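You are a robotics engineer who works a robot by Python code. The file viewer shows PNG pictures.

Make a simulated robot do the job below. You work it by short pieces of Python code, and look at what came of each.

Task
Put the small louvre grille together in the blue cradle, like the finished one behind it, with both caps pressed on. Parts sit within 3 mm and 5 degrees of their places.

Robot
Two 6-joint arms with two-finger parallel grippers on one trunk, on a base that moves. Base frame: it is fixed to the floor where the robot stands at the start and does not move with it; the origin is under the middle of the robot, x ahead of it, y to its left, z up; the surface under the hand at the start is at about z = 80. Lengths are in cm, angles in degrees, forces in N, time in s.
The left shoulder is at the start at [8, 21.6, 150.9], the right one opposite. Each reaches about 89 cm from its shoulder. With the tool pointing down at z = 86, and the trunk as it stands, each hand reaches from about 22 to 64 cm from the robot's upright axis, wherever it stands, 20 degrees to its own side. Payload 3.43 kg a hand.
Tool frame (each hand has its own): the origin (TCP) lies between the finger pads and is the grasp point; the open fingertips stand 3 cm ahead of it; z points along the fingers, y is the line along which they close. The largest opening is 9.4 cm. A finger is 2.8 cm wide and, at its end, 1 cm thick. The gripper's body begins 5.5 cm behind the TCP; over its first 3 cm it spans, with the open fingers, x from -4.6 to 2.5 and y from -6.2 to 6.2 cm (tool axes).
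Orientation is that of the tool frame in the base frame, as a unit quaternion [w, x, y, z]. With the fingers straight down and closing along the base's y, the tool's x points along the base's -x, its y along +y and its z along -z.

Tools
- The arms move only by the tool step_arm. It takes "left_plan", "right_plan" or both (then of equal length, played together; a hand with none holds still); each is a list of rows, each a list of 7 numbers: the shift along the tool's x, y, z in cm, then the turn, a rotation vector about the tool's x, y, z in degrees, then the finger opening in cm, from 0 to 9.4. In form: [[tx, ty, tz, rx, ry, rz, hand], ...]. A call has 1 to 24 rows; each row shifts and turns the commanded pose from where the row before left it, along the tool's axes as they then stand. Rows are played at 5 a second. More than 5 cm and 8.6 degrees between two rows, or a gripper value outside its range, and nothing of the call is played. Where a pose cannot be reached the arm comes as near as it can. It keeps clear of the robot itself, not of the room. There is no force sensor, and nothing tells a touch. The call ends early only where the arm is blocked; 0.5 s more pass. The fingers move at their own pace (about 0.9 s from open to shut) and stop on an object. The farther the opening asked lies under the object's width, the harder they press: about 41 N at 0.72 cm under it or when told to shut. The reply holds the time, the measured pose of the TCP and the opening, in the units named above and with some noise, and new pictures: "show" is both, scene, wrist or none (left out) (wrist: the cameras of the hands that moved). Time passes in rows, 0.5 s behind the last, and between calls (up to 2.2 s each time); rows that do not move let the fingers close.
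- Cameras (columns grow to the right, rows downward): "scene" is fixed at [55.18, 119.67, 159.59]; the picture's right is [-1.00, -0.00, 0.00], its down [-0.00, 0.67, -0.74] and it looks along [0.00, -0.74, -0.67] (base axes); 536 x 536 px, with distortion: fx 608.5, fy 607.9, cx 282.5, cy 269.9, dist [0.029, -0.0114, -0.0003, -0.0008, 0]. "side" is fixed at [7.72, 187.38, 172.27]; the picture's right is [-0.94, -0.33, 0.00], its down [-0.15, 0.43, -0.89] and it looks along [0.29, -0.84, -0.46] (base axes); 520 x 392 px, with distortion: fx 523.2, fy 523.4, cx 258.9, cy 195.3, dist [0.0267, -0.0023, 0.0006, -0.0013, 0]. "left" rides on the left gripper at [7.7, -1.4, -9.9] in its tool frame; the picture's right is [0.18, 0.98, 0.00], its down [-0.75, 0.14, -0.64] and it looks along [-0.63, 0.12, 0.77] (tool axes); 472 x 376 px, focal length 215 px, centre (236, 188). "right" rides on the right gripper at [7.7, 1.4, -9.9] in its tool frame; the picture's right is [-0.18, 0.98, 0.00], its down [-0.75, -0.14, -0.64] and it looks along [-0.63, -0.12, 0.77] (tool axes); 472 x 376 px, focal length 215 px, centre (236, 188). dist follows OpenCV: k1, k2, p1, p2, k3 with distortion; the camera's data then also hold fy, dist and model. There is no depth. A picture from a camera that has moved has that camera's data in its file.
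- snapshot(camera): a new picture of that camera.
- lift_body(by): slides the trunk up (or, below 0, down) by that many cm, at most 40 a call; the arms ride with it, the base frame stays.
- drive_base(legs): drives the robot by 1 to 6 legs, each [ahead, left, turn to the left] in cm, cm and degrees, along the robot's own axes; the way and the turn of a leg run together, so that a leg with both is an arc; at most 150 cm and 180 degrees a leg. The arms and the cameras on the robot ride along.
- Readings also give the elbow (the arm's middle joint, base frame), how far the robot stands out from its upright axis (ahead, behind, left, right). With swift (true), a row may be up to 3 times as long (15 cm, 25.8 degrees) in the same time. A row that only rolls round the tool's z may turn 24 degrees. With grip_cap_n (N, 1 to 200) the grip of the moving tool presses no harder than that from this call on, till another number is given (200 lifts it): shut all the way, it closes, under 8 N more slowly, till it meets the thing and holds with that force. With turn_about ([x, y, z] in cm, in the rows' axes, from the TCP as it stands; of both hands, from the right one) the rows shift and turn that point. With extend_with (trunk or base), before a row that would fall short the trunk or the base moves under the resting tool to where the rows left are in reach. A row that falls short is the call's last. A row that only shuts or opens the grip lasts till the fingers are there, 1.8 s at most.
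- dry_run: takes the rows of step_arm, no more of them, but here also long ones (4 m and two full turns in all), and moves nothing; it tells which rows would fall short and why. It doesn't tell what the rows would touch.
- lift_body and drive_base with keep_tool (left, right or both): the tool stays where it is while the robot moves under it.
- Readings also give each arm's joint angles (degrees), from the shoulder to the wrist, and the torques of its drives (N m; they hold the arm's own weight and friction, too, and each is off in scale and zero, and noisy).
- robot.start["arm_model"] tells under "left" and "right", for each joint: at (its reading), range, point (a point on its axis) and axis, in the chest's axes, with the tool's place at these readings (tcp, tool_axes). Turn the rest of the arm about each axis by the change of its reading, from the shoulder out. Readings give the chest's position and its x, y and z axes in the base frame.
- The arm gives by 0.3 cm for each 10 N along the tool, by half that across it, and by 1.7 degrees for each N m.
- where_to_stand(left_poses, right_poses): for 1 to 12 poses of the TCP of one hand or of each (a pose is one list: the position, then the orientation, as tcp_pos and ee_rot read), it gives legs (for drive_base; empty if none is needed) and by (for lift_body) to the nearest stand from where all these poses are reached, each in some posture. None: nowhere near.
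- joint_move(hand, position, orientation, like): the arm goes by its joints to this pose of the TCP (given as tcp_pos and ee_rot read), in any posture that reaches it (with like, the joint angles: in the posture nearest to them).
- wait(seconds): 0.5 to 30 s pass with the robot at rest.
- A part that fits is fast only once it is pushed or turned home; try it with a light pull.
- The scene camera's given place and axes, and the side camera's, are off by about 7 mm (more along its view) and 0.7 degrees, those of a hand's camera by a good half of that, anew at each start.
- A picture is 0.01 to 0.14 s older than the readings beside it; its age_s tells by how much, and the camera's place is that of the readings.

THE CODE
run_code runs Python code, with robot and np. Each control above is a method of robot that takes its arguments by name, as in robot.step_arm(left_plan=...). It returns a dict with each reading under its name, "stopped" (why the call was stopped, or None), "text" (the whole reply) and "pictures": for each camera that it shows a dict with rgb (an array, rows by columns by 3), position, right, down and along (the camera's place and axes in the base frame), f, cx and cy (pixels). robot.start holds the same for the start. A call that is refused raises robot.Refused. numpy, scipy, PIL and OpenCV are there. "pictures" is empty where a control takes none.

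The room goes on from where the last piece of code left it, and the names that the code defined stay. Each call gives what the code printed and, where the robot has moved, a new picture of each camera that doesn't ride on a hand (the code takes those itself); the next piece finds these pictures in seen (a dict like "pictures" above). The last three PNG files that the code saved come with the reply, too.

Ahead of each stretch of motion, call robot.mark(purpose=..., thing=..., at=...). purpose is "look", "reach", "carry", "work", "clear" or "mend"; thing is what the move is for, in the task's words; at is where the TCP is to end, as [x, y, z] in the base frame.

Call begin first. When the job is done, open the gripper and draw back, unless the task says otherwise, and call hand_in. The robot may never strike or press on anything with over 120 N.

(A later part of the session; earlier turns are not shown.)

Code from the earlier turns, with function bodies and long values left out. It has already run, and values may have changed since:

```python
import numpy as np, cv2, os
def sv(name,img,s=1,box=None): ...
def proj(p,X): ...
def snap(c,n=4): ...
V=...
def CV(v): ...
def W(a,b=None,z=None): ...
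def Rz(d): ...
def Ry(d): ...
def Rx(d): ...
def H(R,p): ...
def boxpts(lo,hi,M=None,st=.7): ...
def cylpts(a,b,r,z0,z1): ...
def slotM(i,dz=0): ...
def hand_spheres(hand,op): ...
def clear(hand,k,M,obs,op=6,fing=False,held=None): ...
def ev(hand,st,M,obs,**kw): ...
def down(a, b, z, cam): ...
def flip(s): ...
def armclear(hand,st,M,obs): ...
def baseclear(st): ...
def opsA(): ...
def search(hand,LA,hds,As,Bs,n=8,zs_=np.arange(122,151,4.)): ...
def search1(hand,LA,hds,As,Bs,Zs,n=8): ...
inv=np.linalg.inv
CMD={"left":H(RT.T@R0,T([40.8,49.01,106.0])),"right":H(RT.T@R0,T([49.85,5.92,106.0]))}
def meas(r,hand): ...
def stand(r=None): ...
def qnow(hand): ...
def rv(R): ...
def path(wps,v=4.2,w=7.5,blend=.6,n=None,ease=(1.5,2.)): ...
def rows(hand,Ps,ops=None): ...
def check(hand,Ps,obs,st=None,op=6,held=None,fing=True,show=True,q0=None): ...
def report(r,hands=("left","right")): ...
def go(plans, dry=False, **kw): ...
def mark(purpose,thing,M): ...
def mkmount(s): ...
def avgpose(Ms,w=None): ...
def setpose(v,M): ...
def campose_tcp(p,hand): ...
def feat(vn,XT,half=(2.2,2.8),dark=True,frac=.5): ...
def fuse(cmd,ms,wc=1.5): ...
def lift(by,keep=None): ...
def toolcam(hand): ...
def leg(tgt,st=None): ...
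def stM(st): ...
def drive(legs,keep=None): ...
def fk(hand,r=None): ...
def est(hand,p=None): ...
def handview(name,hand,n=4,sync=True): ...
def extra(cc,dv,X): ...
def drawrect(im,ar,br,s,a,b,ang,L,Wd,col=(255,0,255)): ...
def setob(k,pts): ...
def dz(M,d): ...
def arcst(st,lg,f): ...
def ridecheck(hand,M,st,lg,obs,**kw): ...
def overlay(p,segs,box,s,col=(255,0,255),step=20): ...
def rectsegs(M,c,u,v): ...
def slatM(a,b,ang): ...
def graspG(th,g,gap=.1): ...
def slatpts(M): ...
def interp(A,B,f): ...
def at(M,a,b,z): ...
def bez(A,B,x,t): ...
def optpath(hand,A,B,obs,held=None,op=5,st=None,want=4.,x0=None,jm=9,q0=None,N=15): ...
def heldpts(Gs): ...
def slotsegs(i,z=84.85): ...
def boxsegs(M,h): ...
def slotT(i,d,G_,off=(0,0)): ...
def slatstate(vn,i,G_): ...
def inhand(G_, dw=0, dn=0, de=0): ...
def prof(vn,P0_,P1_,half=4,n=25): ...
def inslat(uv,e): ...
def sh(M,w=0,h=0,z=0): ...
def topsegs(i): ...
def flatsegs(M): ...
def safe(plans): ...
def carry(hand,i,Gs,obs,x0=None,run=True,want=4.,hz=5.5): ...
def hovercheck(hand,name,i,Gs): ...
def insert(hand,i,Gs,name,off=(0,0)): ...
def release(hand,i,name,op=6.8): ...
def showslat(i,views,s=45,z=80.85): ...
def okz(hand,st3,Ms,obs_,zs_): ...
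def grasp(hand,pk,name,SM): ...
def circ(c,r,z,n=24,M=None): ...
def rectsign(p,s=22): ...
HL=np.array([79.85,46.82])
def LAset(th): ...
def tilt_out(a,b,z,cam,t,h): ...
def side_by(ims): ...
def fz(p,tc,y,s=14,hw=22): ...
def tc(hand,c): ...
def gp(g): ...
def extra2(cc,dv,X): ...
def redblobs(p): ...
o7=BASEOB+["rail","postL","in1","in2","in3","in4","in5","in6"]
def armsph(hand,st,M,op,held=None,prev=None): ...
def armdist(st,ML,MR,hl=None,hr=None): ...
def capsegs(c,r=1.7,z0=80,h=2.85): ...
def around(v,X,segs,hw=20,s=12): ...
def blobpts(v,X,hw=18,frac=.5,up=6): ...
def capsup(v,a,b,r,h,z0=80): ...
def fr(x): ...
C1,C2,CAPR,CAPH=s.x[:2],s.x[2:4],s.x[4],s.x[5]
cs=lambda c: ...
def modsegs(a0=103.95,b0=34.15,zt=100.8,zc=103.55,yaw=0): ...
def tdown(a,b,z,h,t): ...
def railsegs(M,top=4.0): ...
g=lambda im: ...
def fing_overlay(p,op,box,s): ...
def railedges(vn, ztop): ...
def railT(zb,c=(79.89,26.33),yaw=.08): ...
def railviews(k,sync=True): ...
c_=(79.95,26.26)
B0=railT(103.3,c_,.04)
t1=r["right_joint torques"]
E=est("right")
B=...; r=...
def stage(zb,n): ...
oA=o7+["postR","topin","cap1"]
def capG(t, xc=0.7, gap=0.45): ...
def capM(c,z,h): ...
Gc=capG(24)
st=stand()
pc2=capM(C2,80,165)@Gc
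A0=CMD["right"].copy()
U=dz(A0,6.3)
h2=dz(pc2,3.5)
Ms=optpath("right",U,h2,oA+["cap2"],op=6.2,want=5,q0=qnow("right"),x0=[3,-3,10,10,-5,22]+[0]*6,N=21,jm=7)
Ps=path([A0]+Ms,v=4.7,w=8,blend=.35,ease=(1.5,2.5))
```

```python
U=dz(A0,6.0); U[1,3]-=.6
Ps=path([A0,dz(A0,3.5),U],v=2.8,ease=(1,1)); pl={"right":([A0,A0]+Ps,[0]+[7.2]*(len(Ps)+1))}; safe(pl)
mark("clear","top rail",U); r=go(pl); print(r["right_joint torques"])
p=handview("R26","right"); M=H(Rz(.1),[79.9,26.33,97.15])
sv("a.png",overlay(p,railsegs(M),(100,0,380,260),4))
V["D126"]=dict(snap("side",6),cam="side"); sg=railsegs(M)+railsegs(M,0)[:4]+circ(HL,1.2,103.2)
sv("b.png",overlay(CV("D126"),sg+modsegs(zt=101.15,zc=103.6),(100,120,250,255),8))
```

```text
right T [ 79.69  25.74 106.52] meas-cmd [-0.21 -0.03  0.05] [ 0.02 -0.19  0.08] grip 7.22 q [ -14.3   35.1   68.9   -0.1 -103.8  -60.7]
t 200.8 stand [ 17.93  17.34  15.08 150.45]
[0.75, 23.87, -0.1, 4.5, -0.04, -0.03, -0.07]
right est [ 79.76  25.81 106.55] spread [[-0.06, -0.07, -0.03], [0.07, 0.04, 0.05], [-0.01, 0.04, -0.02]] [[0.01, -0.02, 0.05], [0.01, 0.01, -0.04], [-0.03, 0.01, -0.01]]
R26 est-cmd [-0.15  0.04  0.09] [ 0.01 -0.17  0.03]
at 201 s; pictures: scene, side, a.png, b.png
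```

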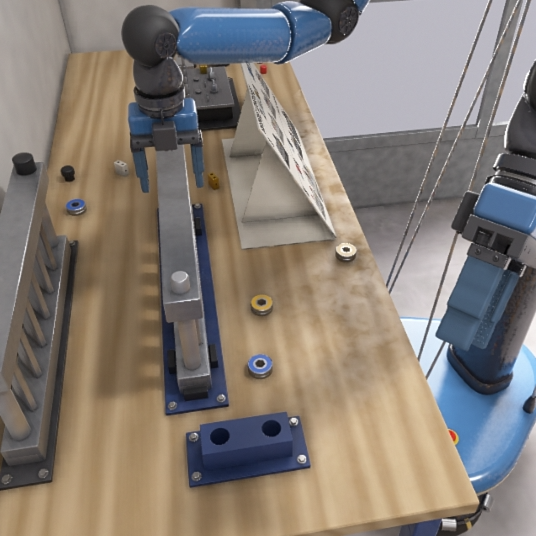

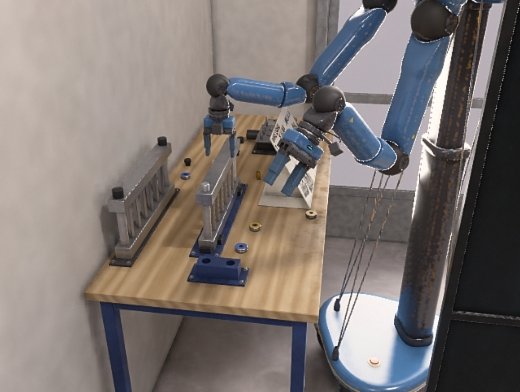

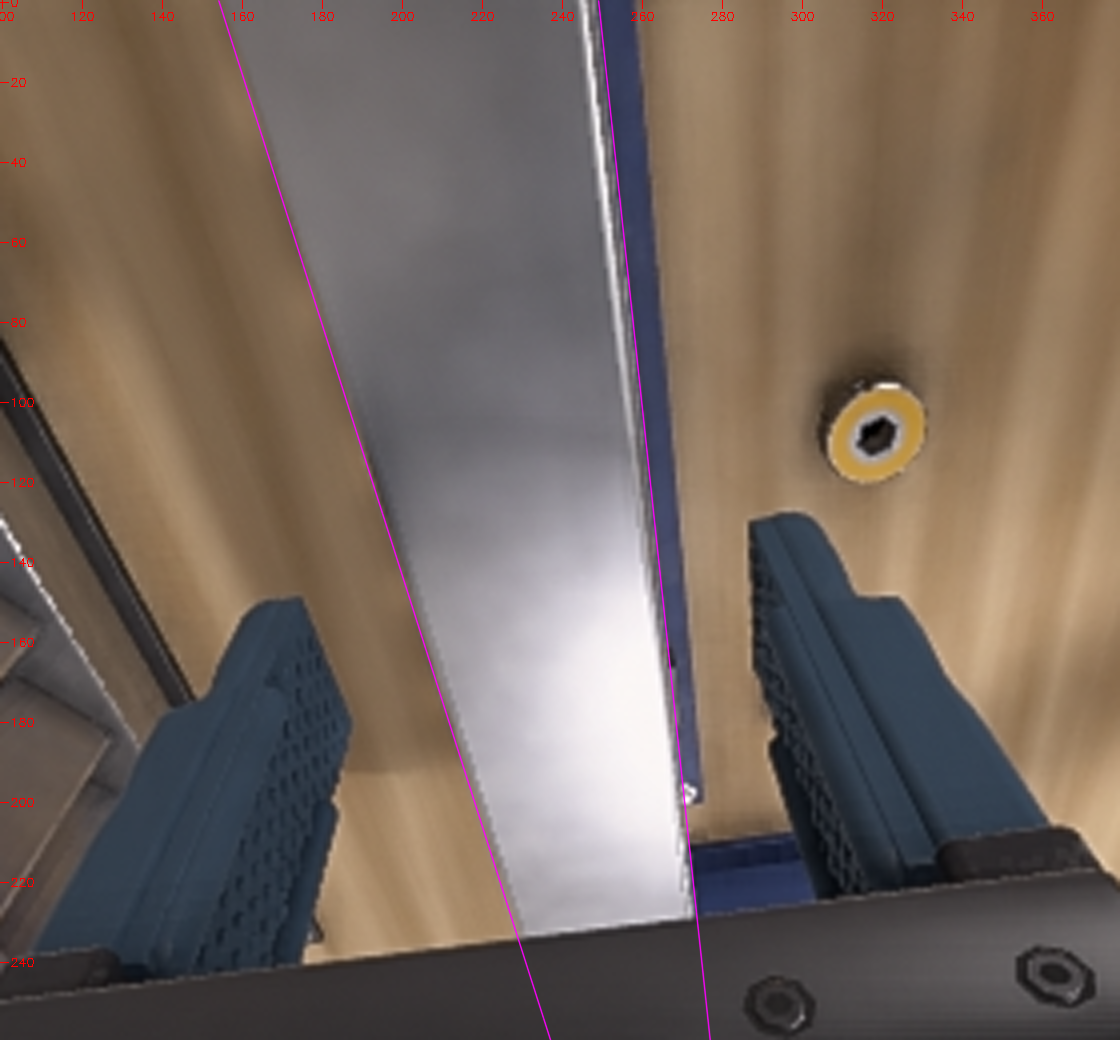

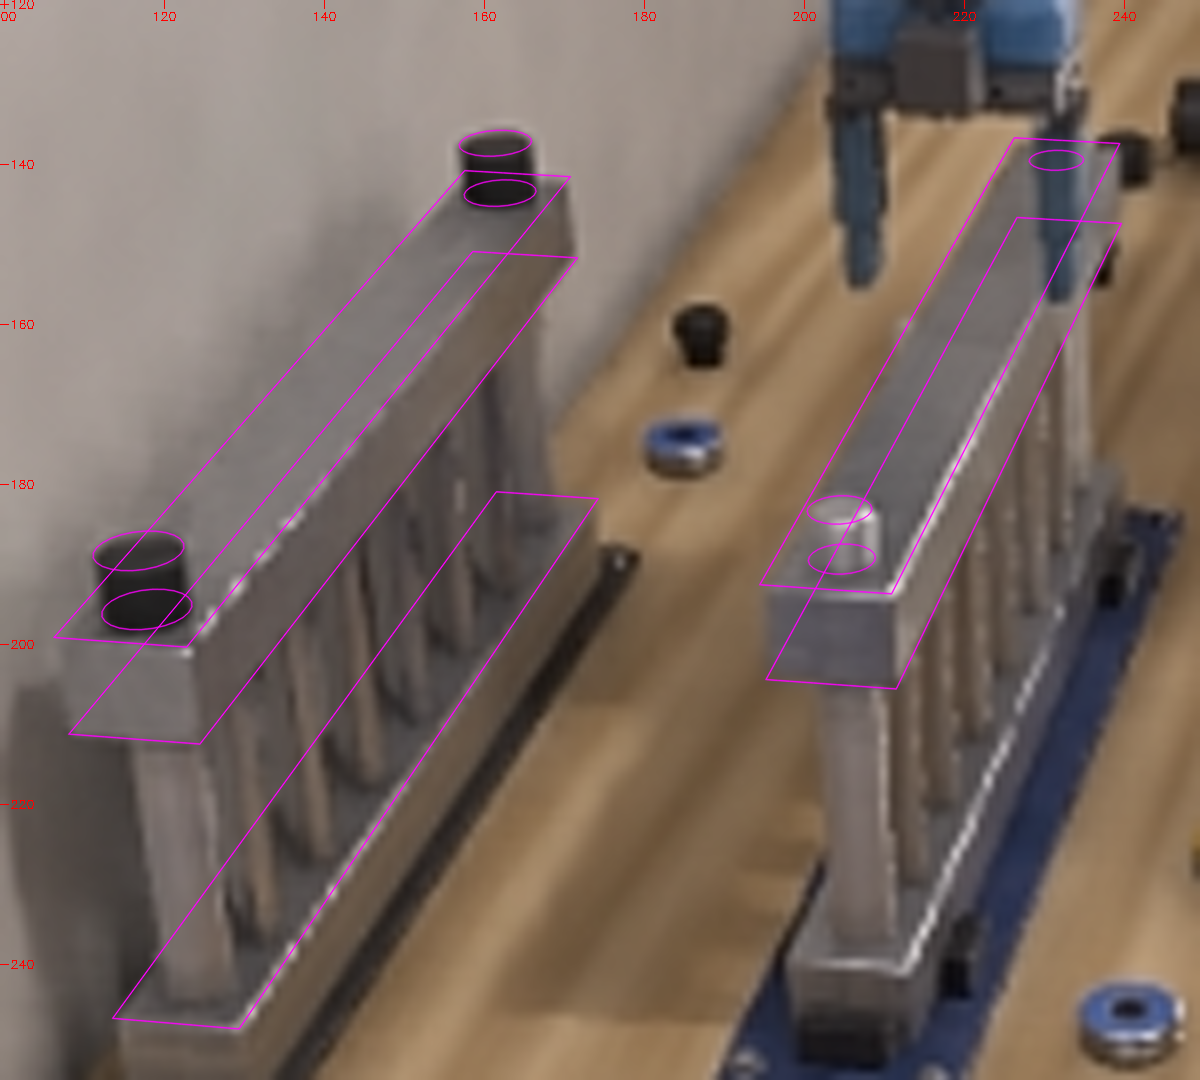

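```python
h2=dz(pc2,3.3); pre=dz(pc2,9.5)
Ms=optpath("right",CMD["right"],pre,oA+["cap2"],op=5.4,want=5.5,q0=qnow("right"),x0=[4,1.5,10,14,-22,16]+[0]*6,N=21,jm=7)
Ps=path(Ms+[h2],v=4.7,w=8,blend=.45,ease=(1.5,3))
check("right",Ps,oA+["cap2"],op=5.4)
rw=np.array(rows("right",Ps,5.4)); print(np.linalg.norm(rw[:,:3],axis=1).max(),np.linalg.norm(rw[:,3:6],axis=1).max())
go({"right":(Ps[:24],5.4)},dry=True)
```

```text
opt [  2.    2.1  12.7  18.  -22.5  17.8  12.8  -0.4  -3.1  -7.3  -3.8   1.4] 85.2
0 [ 79.5  24.4 107. ] [ -13.   32.   74.   -1. -105.  -60.] (3.0, 'topin', 'fing')
1 [ 78.8  20.6 108.3] [ -10.   26.   87.   -2. -106.  -58.] (4.1, 'topin', 'fing')
2 [ 78.3  16.2 109.4] [  -6.   22.   96.   -2. -107.  -57.] (5.1, 'topin', 'fing')
3 [ 78.   11.7 110.3] [  -1.   18.  103.   -2. -108.  -57.] (5.6, 'postR', 'fing')
4 [ 77.7   7.2 111. ] [   4.   16.  107.   -0. -108.  -57.] (5.3, 'postR', 'fing')
5 [ 77.5   2.7 111.4] [  11.   14.  110.    2. -108.  -57.] (5.5, 'postR', 'fing')
6 [ 77.3  -1.8 111.7] [  17.   13.  112.    4. -108.  -57.] (7.0, 'postR', 'fing')
7 [ 77.1  -6.4 111.8] [  24.   13.  112.    6. -108.  -57.] (9.4, 'sign', 'fing')
8 [ 76.8 -10.9 111.7] [  30.   14.  110.    8. -108.  -57.] (9.2, 'sign', 'fing')
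9 [ 76.4 -15.5 111.4] [  37.   15.  108.   11. -107.  -57.] (8.9, 'sign', 'fing')
10 [ 75.8 -19.9 110.8] [  43.   17.  105.   12. -106.  -57.] (8.4, 'sign', 'fing')
11 [ 75.  -24.3 109.9] [  48.   18.  100.   14. -105.  -56.] (7.5, 'sign', 'fing')
12 [ 73.8 -28.6 108.7] [  53.   20.   96.   15. -103.  -55.] (6.4, 'sign', 'fing')
13 [ 72.3 -32.5 107. ] [  58.   21.   91.   16. -100.  -54.] (5.2, 'sign', 'fing')
14 [ 70.3 -36.  105. ] [ 63.  21.  86.  16. -96. -53.] (5.2, 'sign', 'body')
15 [ 67.9 -38.9 102.5] [ 67.  21.  83.  17. -92. -52.] (5.9, 'sign', 'body')
16 [ 65.  -41.   99.7] [ 71.  19.  80.  17. -87. -52.] (7.5, 'sign', 'body')
17 [ 61.8 -42.2  96.7] [ 75.  17.  78.  18. -81. -52.] (6.2, 'feeder', 'fing')
18 [ 58.8 -42.7  93.5] [ 79.  14.  76.  19. -75. -52.] (6.2, 'feeder', 'fing')
19 [ 58.  -42.8  90.1] [ 80.  14.  69.  19. -68. -54.] (3.9, 'feeder', 'fing')
20 [ 57.9 -42.8  87.8] [ 80.  15.  63.  20. -64. -56.] (2.8, 'cap2', 'fing')
21 [ 57.9 -42.8  87.1] [ 80.  16.  61.  20. -62. -57.] (2.2, 'cap2', 'fing')
right rows 22 clear (2.2, 'cap2', 'fing', 21) joint margin 7 maxD 62.3 max dq 12
4.558216595507537 6.728207118635332
every row is in reach
at 201 s; pictures: scene, side
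```

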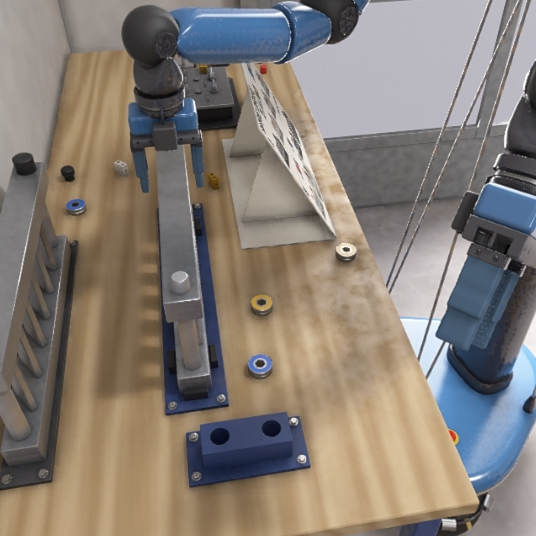

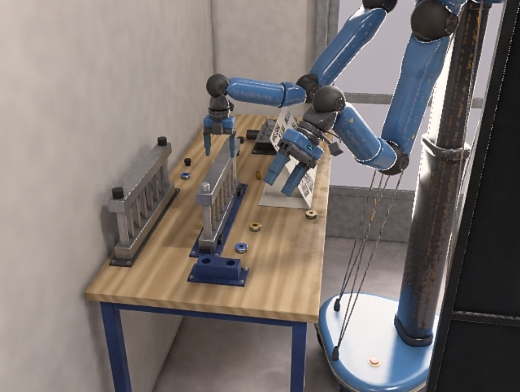

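```python
mark("reach","cap",pc2); r=go({"right":(Ps,5.4)}); print(r["right_joint torques"])
p=handview("R27","right")
u=proj(p,W(np.r_[C2,81.2])).astype(int)
sv("a.png",g(overlay(p,cs(C2),(u[0]-70,u[1]-40,u[0]+70,u[1]+80),8)))
```

```text
right T [ 58.18 -42.95  87.28] meas-cmd [ 0.28 -0.15  0.22] [0.13 0.07 0.56] grip 5.45 q [ 79.5  16.   61.3  20.4 -62.9 -56.8]
t 205.6 stand [ 17.89  17.35  15.08 150.46]
[0.2, 15.57, -0.07, 4.86, 0.2, 0.17, 0.02]
right est [ 58.2  -42.85  87.36] spread [[-0.01, -0.09, -0.08], [0.06, 0.14, 0.09], [-0.06, -0.07, -0.02]] [[0.03, -0.02, 0.16], [-0.02, 0.05, -0.11], [-0.01, -0.05, -0.06]]
R27 est-cmd [ 0.29 -0.05  0.3 ] [0.1  0.09 0.4 ]
at 206 s; pictures: scene, side, a.png
```

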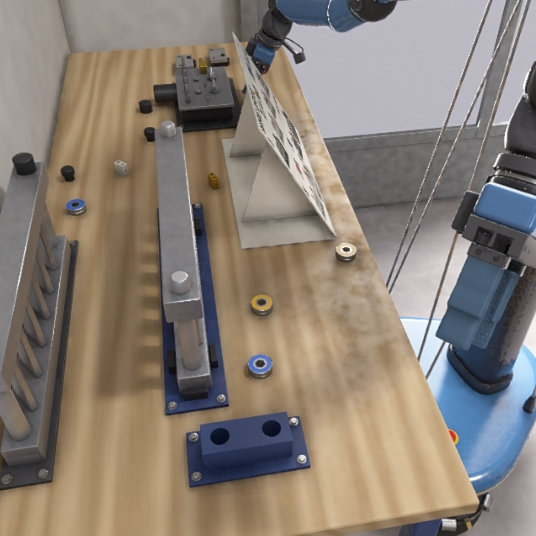

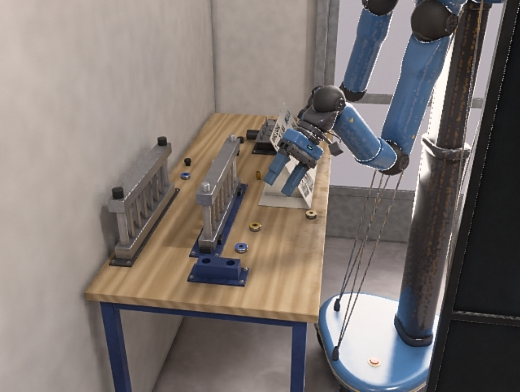

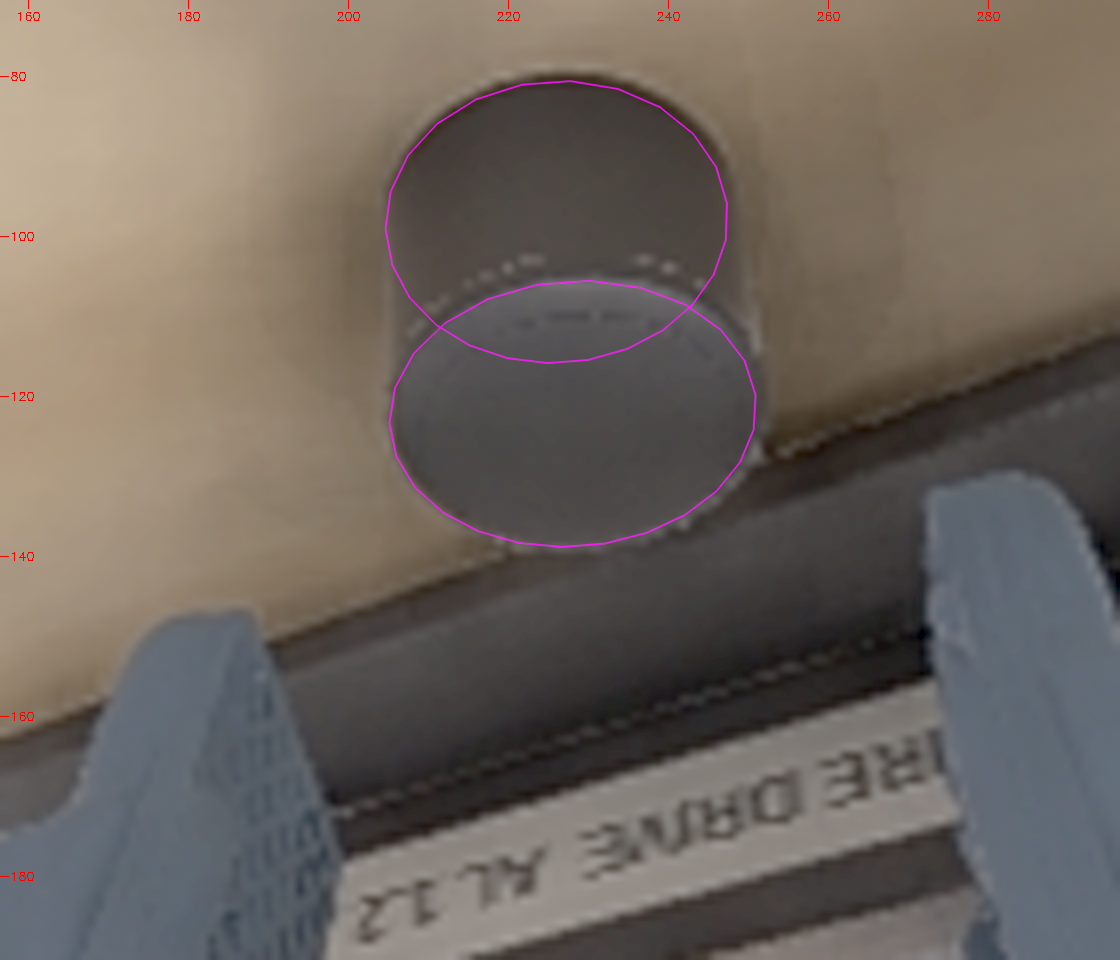

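```python
CAPR=1.65; C2=C2+np.array([-.01,.03]); pc2=capM(C2,80,165)@Gc
Ps=path([CMD["right"],pc2],n=3,ease=(.5,2)); pl={"right":(Ps+[pc2],[5.4,5.0,4.5,0])}; safe(pl)
r=go(pl); print(r["right_joint torques"])
p=handview("R28","right"); Gk=inv(capM(C2,80,165))@V["R28"]["tcp"]; print(Gk.round(3),Gc.round(3))
sv("a.png",g(overlay(p,cs(C2),(170,100,300,210),9)))
```

```text
right T [ 57.83 -42.84  83.68] meas-cmd [-0.07 -0.07 -0.08] [-0.16  0.14 -0.21] grip 3.16 q [ 79.8  18.5  50.4  22.  -54.8 -60. ]
t 206.9 stand [ 17.91  17.34  15.08 150.46]
[0.76, 16.34, 0.04, 4.55, 0.24, 0.19, 0.0]
right est [ 57.79 -42.78  83.74] spread [[0.04, -0.06, -0.06], [0.02, 0.08, 0.12], [-0.08, -0.03, -0.09]] [[-0.0, 0.01, 0.06], [-0.04, -0.01, -0.03], [0.06, 0.01, -0.04]]
R28 est-cmd [-0.1  -0.01 -0.02] [-0.16  0.13 -0.26]
[[ 0.914 -0.005 -0.405  0.677]
 [-0.003 -1.     0.005  0.038]
 [-0.405 -0.003 -0.914  3.745]
 [ 0.     0.     0.     1.   ]] [[ 0.914  0.    -0.407  0.581]
 [ 0.    -1.     0.     0.   ]
 [-0.407 -0.    -0.914  3.76 ]
 [ 0.     0.     0.     1.   ]]
at 207 s; pictures: scene, side, a.png
```

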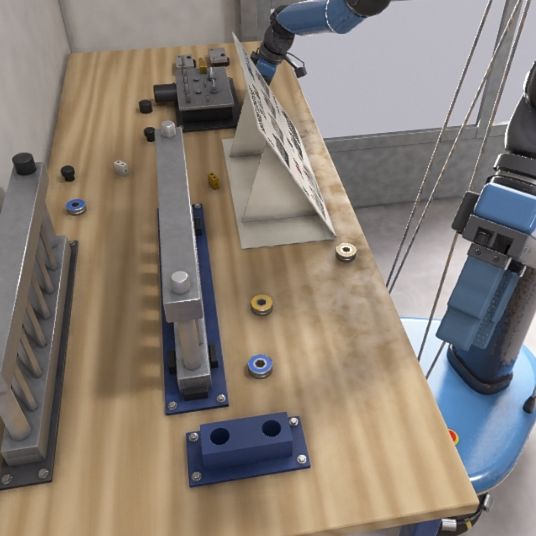

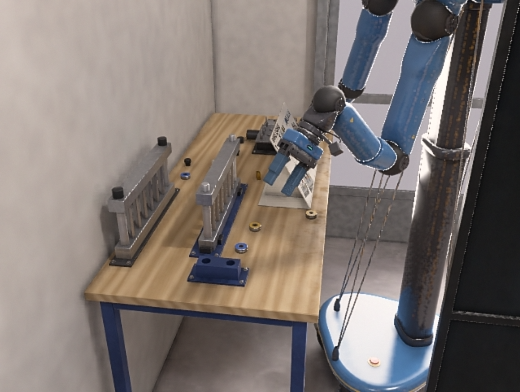

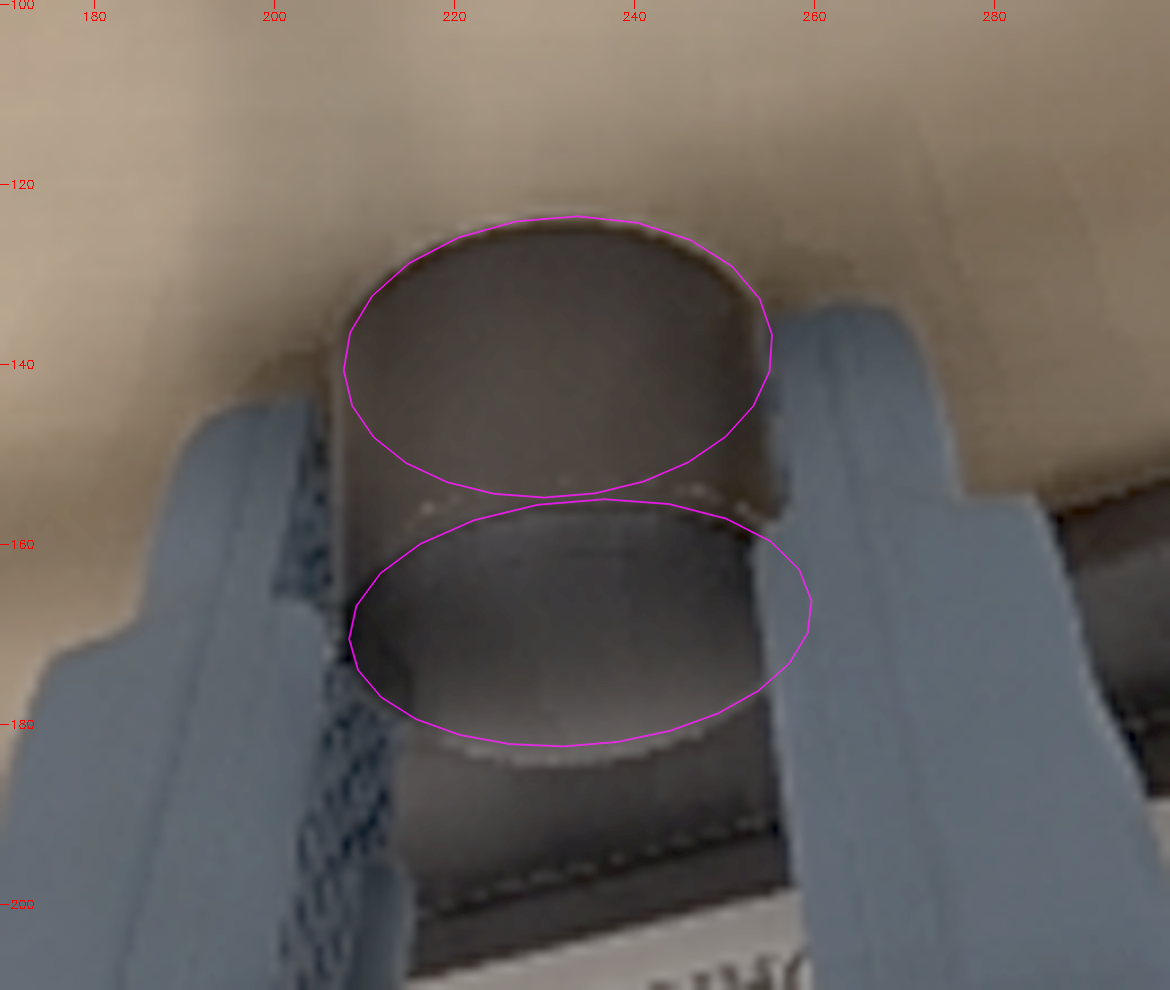

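```python
Gk[1,3]=0.0; CAPH=2.45
cappts=(np.c_[cylpts(0,0,1.65,0,2.45),np.ones(len(cylpts(0,0,1.65,0,2.45)))]@inv(Gk).T)[::3,:3]
A=CMD["right"].copy(); hvc=capM(HL,103.9,225)@Gk
Ms=optpath("right",dz(A,7),dz(hvc,2.2),oA,held=cappts,op=3.2,want=5,q0=qnow("right"),x0=[14,-26,16,2,0,8]+[0]*6,N=23,jm=8)
Ps=path([A]+Ms+[hvc],v=5.5,w=8,blend=.4,ease=(1.5,3),n=24)
check("right",Ps,oA,op=3.2,held=cappts)
rw=np.array(rows("right",Ps,0)); print(np.linalg.norm(rw[:,:3],axis=1).max(),np.linalg.norm(rw[:,3:6],axis=1).max())
print(min(armdist(stand(),CMD["left"],M) for M in Ps))
```

```text
opt [ 16.  -27.9  22.5   4.2  -0.6   8.1 -11.5   5.    4.7   2.4  -1.5  -1.5] 98.9
0 [ 57.8 -42.8  85.5] [ 80.  17.  57.  21. -59. -58.] (2.1, 'feeder', 'held')
1 [ 58.2 -42.7  90.1] [ 79.  14.  69.  19. -69. -54.] (3.6, 'feeder', 'held')
2 [ 60.7 -42.1  94.4] [ 77.  16.  75.  19. -78. -51.] (5.1, 'feeder', 'held')
3 [ 63.8 -40.6  98.2] [ 73.  18.  78.  20. -86. -47.] (5.3, 'feeder', 'held')
4 [ 66.7 -38.1 101.7] [ 69.  20.  82.  21. -93. -44.] (5.4, 'sign', 'body')
5 [ 69.2 -34.7 104.6] [ 65.  20.  87.  22. -98. -41.] (4.6, 'sign', 'body')
6 [ 71.3 -30.6 107. ] [  60.   19.   93.   23. -102.  -38.] (4.9, 'sign', 'fing')
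7 [ 72.9 -26.  108.7] [  55.   17.   98.   23. -105.  -34.] (6.7, 'sign', 'fing')
8 [ 74.2 -21.1 110. ] [  49.   16.  103.   23. -106.  -31.] (8.3, 'sign', 'fing')
9 [ 75.1 -16.1 111. ] [  43.   14.  107.   22. -107.  -28.] (9.5, 'sign', 'held')
10 [ 75.9 -11.  111.6] [  36.   12.  111.   20. -107.  -24.] (10.3, 'sign', 'held')
11 [ 76.5  -5.9 112. ] [  28.   11.  113.   18. -106.  -21.] (9.9, 'postR', 'fing')
12 [ 77.   -0.7 112.1] [  21.   11.  114.   15. -105.  -18.] (6.2, 'postR', 'held')
13 [ 77.3   4.5 112.2] [  13.   11.  114.   12. -103.  -14.] (5.0, 'postR', 'held')
14 [ 77.6   9.7 112.1] [   5.   12.  112.    9. -101.  -11.] (5.4, 'postR', 'held')
15 [ 77.8  14.8 111.9] [  -2.   14.  109.    6. -100.   -8.] (7.0, 'topin', 'held')
16 [ 78.   20.  111.6] [ -8.  17. 104.   4. -97.  -6.] (6.7, 'topin', 'held')
17 [ 78.2  25.2 111.3] [-14.  20.  99.   2. -95.  -4.] (6.4, 'topin', 'held')
18 [ 78.4  30.4 111. ] [-19.  24.  92.   0. -92.  -2.] (6.1, 'topin', 'held')
19 [ 78.6  35.6 110.6] [-23.  29.  83.  -1. -88.  -1.] (5.7, 'topin', 'held')
20 [ 78.9  40.7 110.2] [-27.  35.  72.  -1. -83.   0.] (4.2, 'postL', 'held')
21 [ 79.2  44.7 109.6] [-29.  41.  61.  -0. -78.   0.] (2.4, 'postL', 'held')
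22 [ 79.3  46.1 108.3] [-30.  43.  55.  -0. -74.   0.] (1.1, 'postL', 'held')
23 [ 79.4  46.3 107.6] [-30.  43.  53.  -0. -72.   0.] (0.6, 'postL', 'held')
right rows 24 clear (0.6, 'postL', 'held', 23) joint margin 8 maxD 64.2 max dq 12
5.192608624441033 4.464958128380016
25.8
at 207 s; pictures: none, as the robot has not moved
```

```python
hvc=capM(HL,104.0,225)@Gk
Ps=path([A]+Ms+[hvc],v=5.5,w=8,blend=.4,ease=(1.5,3),n=24)
safe({"right":(Ps,0)}); mark("carry","cap",capM(HL,101.2,225)@Gk)
r=go({"right":(Ps,0)},swift=True); print(r["right_joint torques"])
def capviews(k,P,sync=True):
    p=handview("R%d"%k,"right",sync=sync); M=V["R%d"%k]["tcp"]@inv(Gk); print("cap base",M[:3,3].round(2),"axis",np.degrees(M[:2,2]).round(2))
    S_,D_="S%d"%(k+100),"D%d"%(k+100); V[S_]=dict(snap("scene",6),cam="scene"); V[D_]=dict(snap("side",6),cam="side")
    sg=circ((0,0),CAPR,0,M=M)+circ((0,0),CAPR,CAPH,M=M)+circ(P,1.2,101.15)+circ(P,1.2,103.2)+railsegs(H(Rz(.1),[79.9,26.33,97.15]))[:4]
    sv("a.png",g(overlay(p,sg,(170,70,300,200),8)))
    sv("b.png",side_by([around(S_,(*P,103),sg,28,11),around(D_,(*P,103),sg,18,17)])); return M
M=capviews(29,HL)
```

```text
right T [ 79.27  46.32 107.73] meas-cmd [-0.1  -0.02 -0.01] [ 0.08 -0.04 -0.2 ] grip 3.16 q [-29.8  42.9  53.7  -0.4 -72.7   0.2]
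t 212.2 stand [ 17.92  17.32  15.08 150.46]
[0.5, 26.71, -0.06, 4.89, 0.0, 0.54, -0.01]
right est [ 79.29  46.28 107.75] spread [[-0.02, 0.04, -0.02], [0.04, 0.02, 0.06], [-0.02, -0.08, -0.06]] [[0.07, 0.02, -0.05], [-0.01, -0.01, 0.01], [-0.1, -0.02, 0.06]]
R29 est-cmd [-0.08 -0.06  0.  ] [ 0.01 -0.07 -0.14]
cap base [ 79.78  46.76 104.  ] axis [-0.07 -0.01]
at 212 s; pictures: scene, side, a.png, b.png
```

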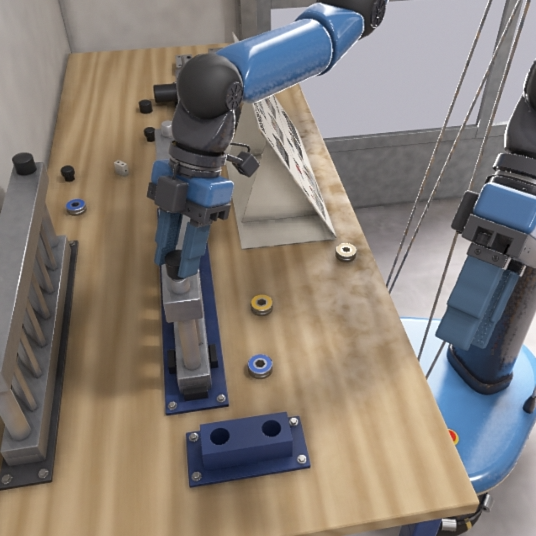

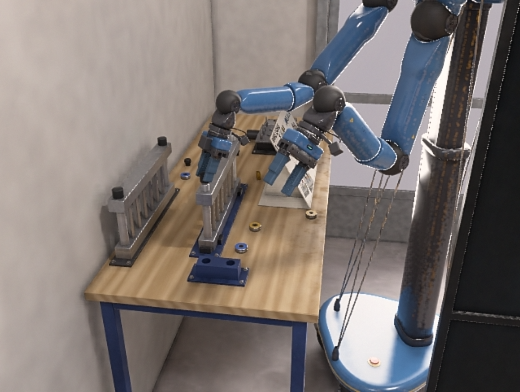

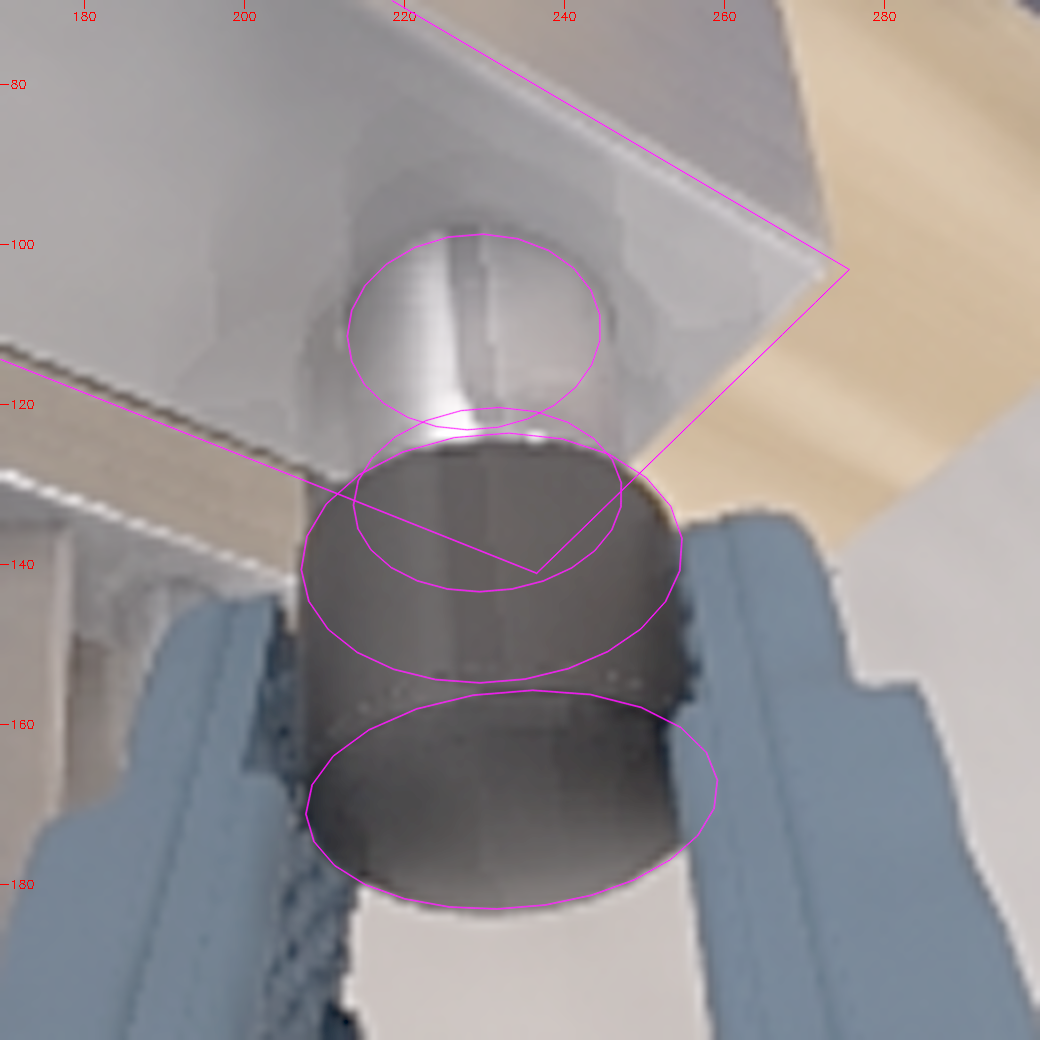

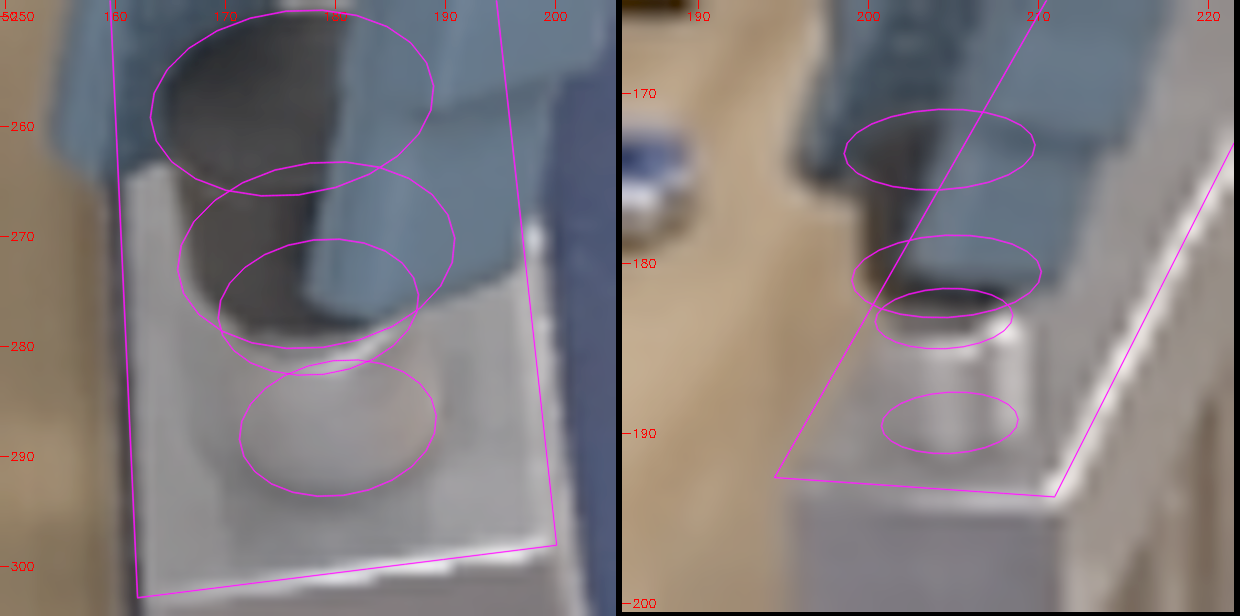

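```python
def cstage(P,zb,n,h=225):
    B=capM(P,zb,h)@Gk; r=go({"right":(path([CMD["right"],B],n=n,ease=(.3,1)),0)}); t=r["right_joint torques"]; E=est("right"); M=E@inv(Gk)
    print(zb,t,"cap base",M[:3,3].round(2),"lag",(E[:3,3]-B[:3,3]).round(2),rv(E[:3,:3]@B[:3,:3].T).round(2)); return M[2,3],t[1]
PL_=(79.82,46.80)
z1,t1=cstage(PL_,102.5,3)
if z1<102.8:
    mark("work","cap",capM(HL,101.2,225)@Gk)
    z2,t2=cstage(PL_,101.2,3)
M=capviews(30,HL,sync=False)
```

```text
right T [ 79.37  46.45 106.17] meas-cmd [ 0.03  0.13 -0.07] [-0.14 -0.04  0.29] grip 3.16 q [-29.8  43.6  49.5  -0.2 -69.2  -0.3]
t 213.1 stand [ 17.93  17.38  15.08 150.46]
right est [ 79.41  46.51 106.15] spread [[-0.04, -0.05, 0.02], [0.05, 0.09, 0.05], [-0.02, -0.05, -0.1]] [[-0.01, 0.03, -0.08], [-0.0, -0.03, 0.05], [0.01, -0.0, 0.04]]
102.5 [0.71, 26.08, -0.17, 5.2, 0.04, 0.44, -0.06] cap base [ 79.89  46.98 102.41] lag [ 0.06  0.19 -0.09] [-0.13 -0.07  0.37]
right T [ 79.41  46.47 104.86] meas-cmd [ 0.07  0.15 -0.08] [-0.03 -0.01  0.31] grip 3.16 q [-29.8  43.8  47.   -0.2 -66.8  -0.3]
t 213.9 stand [ 17.93  17.36  15.08 150.46]
right est [ 79.45  46.45 104.85] spread [[-0.03, 0.02, 0.01], [0.07, -0.02, -0.04], [-0.05, 0.0, 0.04]] [[0.01, 0.06, -0.01], [-0.01, -0.0, -0.06], [0.0, -0.08, 0.1]]
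101.2 [0.38, 24.65, -0.16, 4.25, -0.07, 0.26, 0.0] cap base [ 79.93  46.93 101.11] lag [ 0.1   0.13 -0.09] [-0.04 -0.07  0.32]
right est [ 79.45  46.45 104.85] spread [[-0.03, 0.02, 0.01], [0.07, -0.02, -0.04], [-0.05, 0.0, 0.04]] [[0.01, 0.06, -0.01], [-0.01, -0.0, -0.06], [0.0, -0.08, 0.1]]
R30 est-cmd [ 0.1   0.13 -0.09] [-0.04 -0.07  0.32]
cap base [ 79.93  46.93 101.11] axis [-0.07  0.04]
at 214 s; pictures: scene, side, a.png, b.png
```

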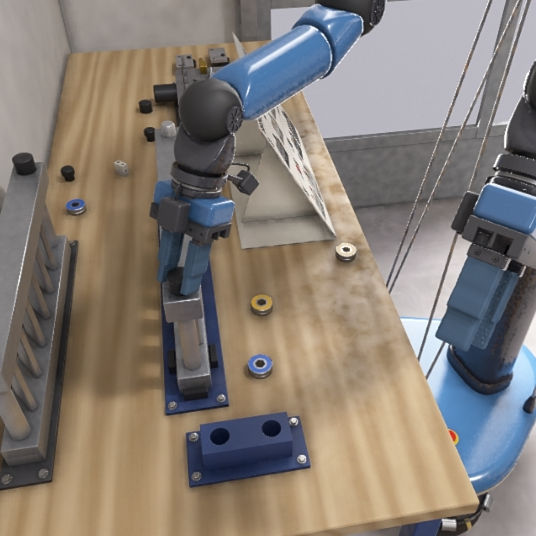

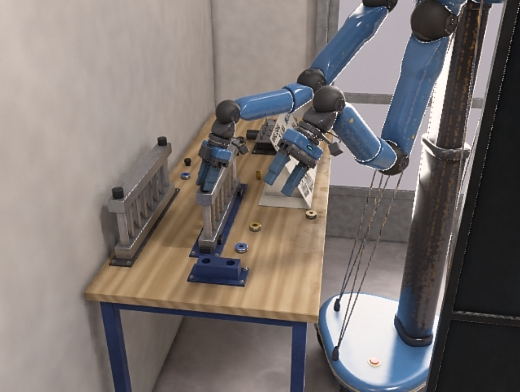

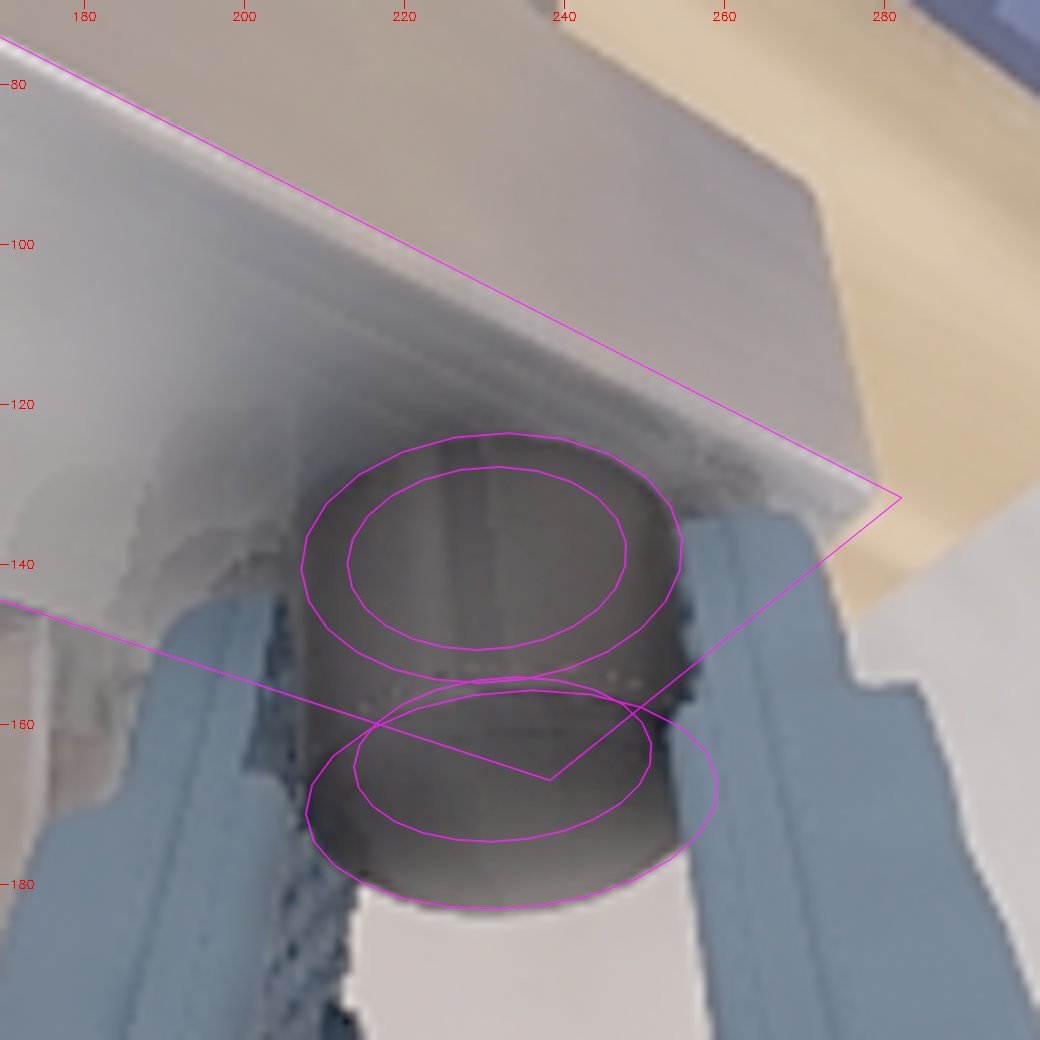

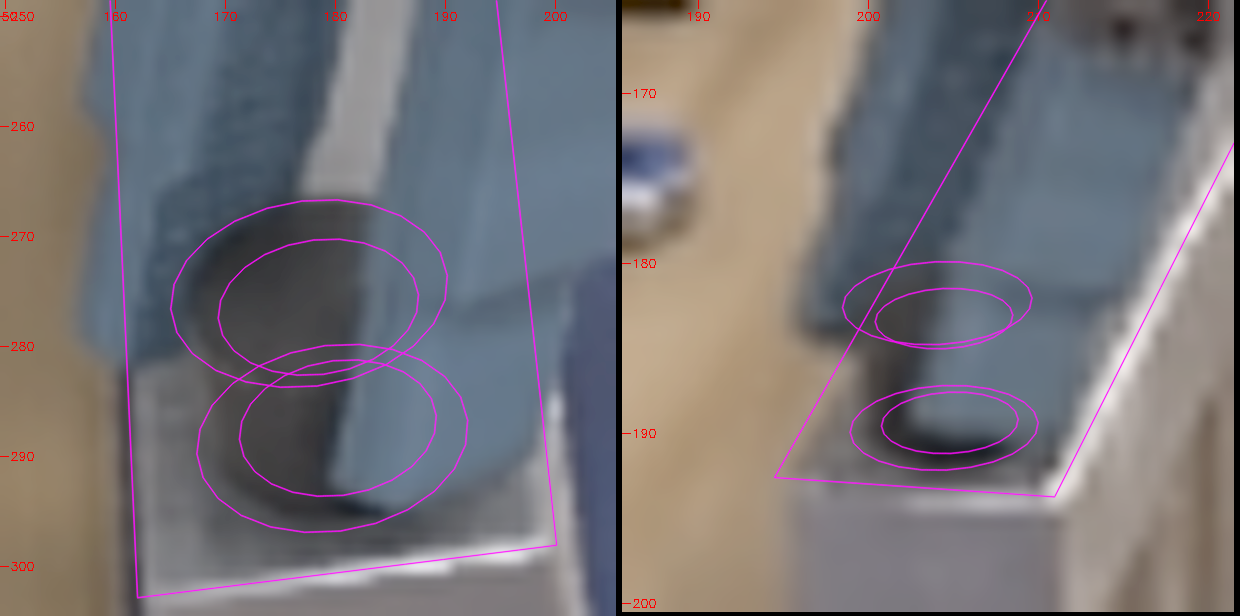

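```python
z3,t3=cstage(PL_,100.25,3)
print("force ~",round((26.5-t3)/.68,1))
M=capviews(31,HL,sync=False)
```

```text
right T [ 79.41  46.51 104.86] meas-cmd [0.07 0.19 0.87] [ 0.14 -0.19  0.31] grip 3.16 q [-29.8  44.5  45.3  -0.2 -65.7  -0.3]
t 214.8 stand [ 17.75  17.17  15.07 150.41]
right est [ 79.48  46.53 104.88] spread [[-0.07, -0.02, -0.02], [0.05, 0.04, 0.06], [0.03, -0.03, -0.06]] [[-0.02, 0.08, -0.0], [0.05, -0.02, -0.07], [-0.05, -0.09, 0.1]]
100.25 [-0.16, 12.8, -0.11, 0.94, 0.03, -0.39, 0.03] cap base [ 79.97  47.02 101.14] lag [0.14 0.21 0.89] [ 0.16 -0.27  0.32]
force ~ 20.1
right est [ 79.48  46.53 104.88] spread [[-0.07, -0.02, -0.02], [0.05, 0.04, 0.06], [0.03, -0.03, -0.06]] [[-0.02, 0.08, -0.0], [0.05, -0.02, -0.07], [-0.05, -0.09, 0.1]]
R31 est-cmd [0.14 0.21 0.89] [ 0.16 -0.27  0.32]
cap base [ 79.97  47.02 101.14] axis [-0.27 -0.16]
at 215 s; pictures: scene, side, a.png, b.png
```

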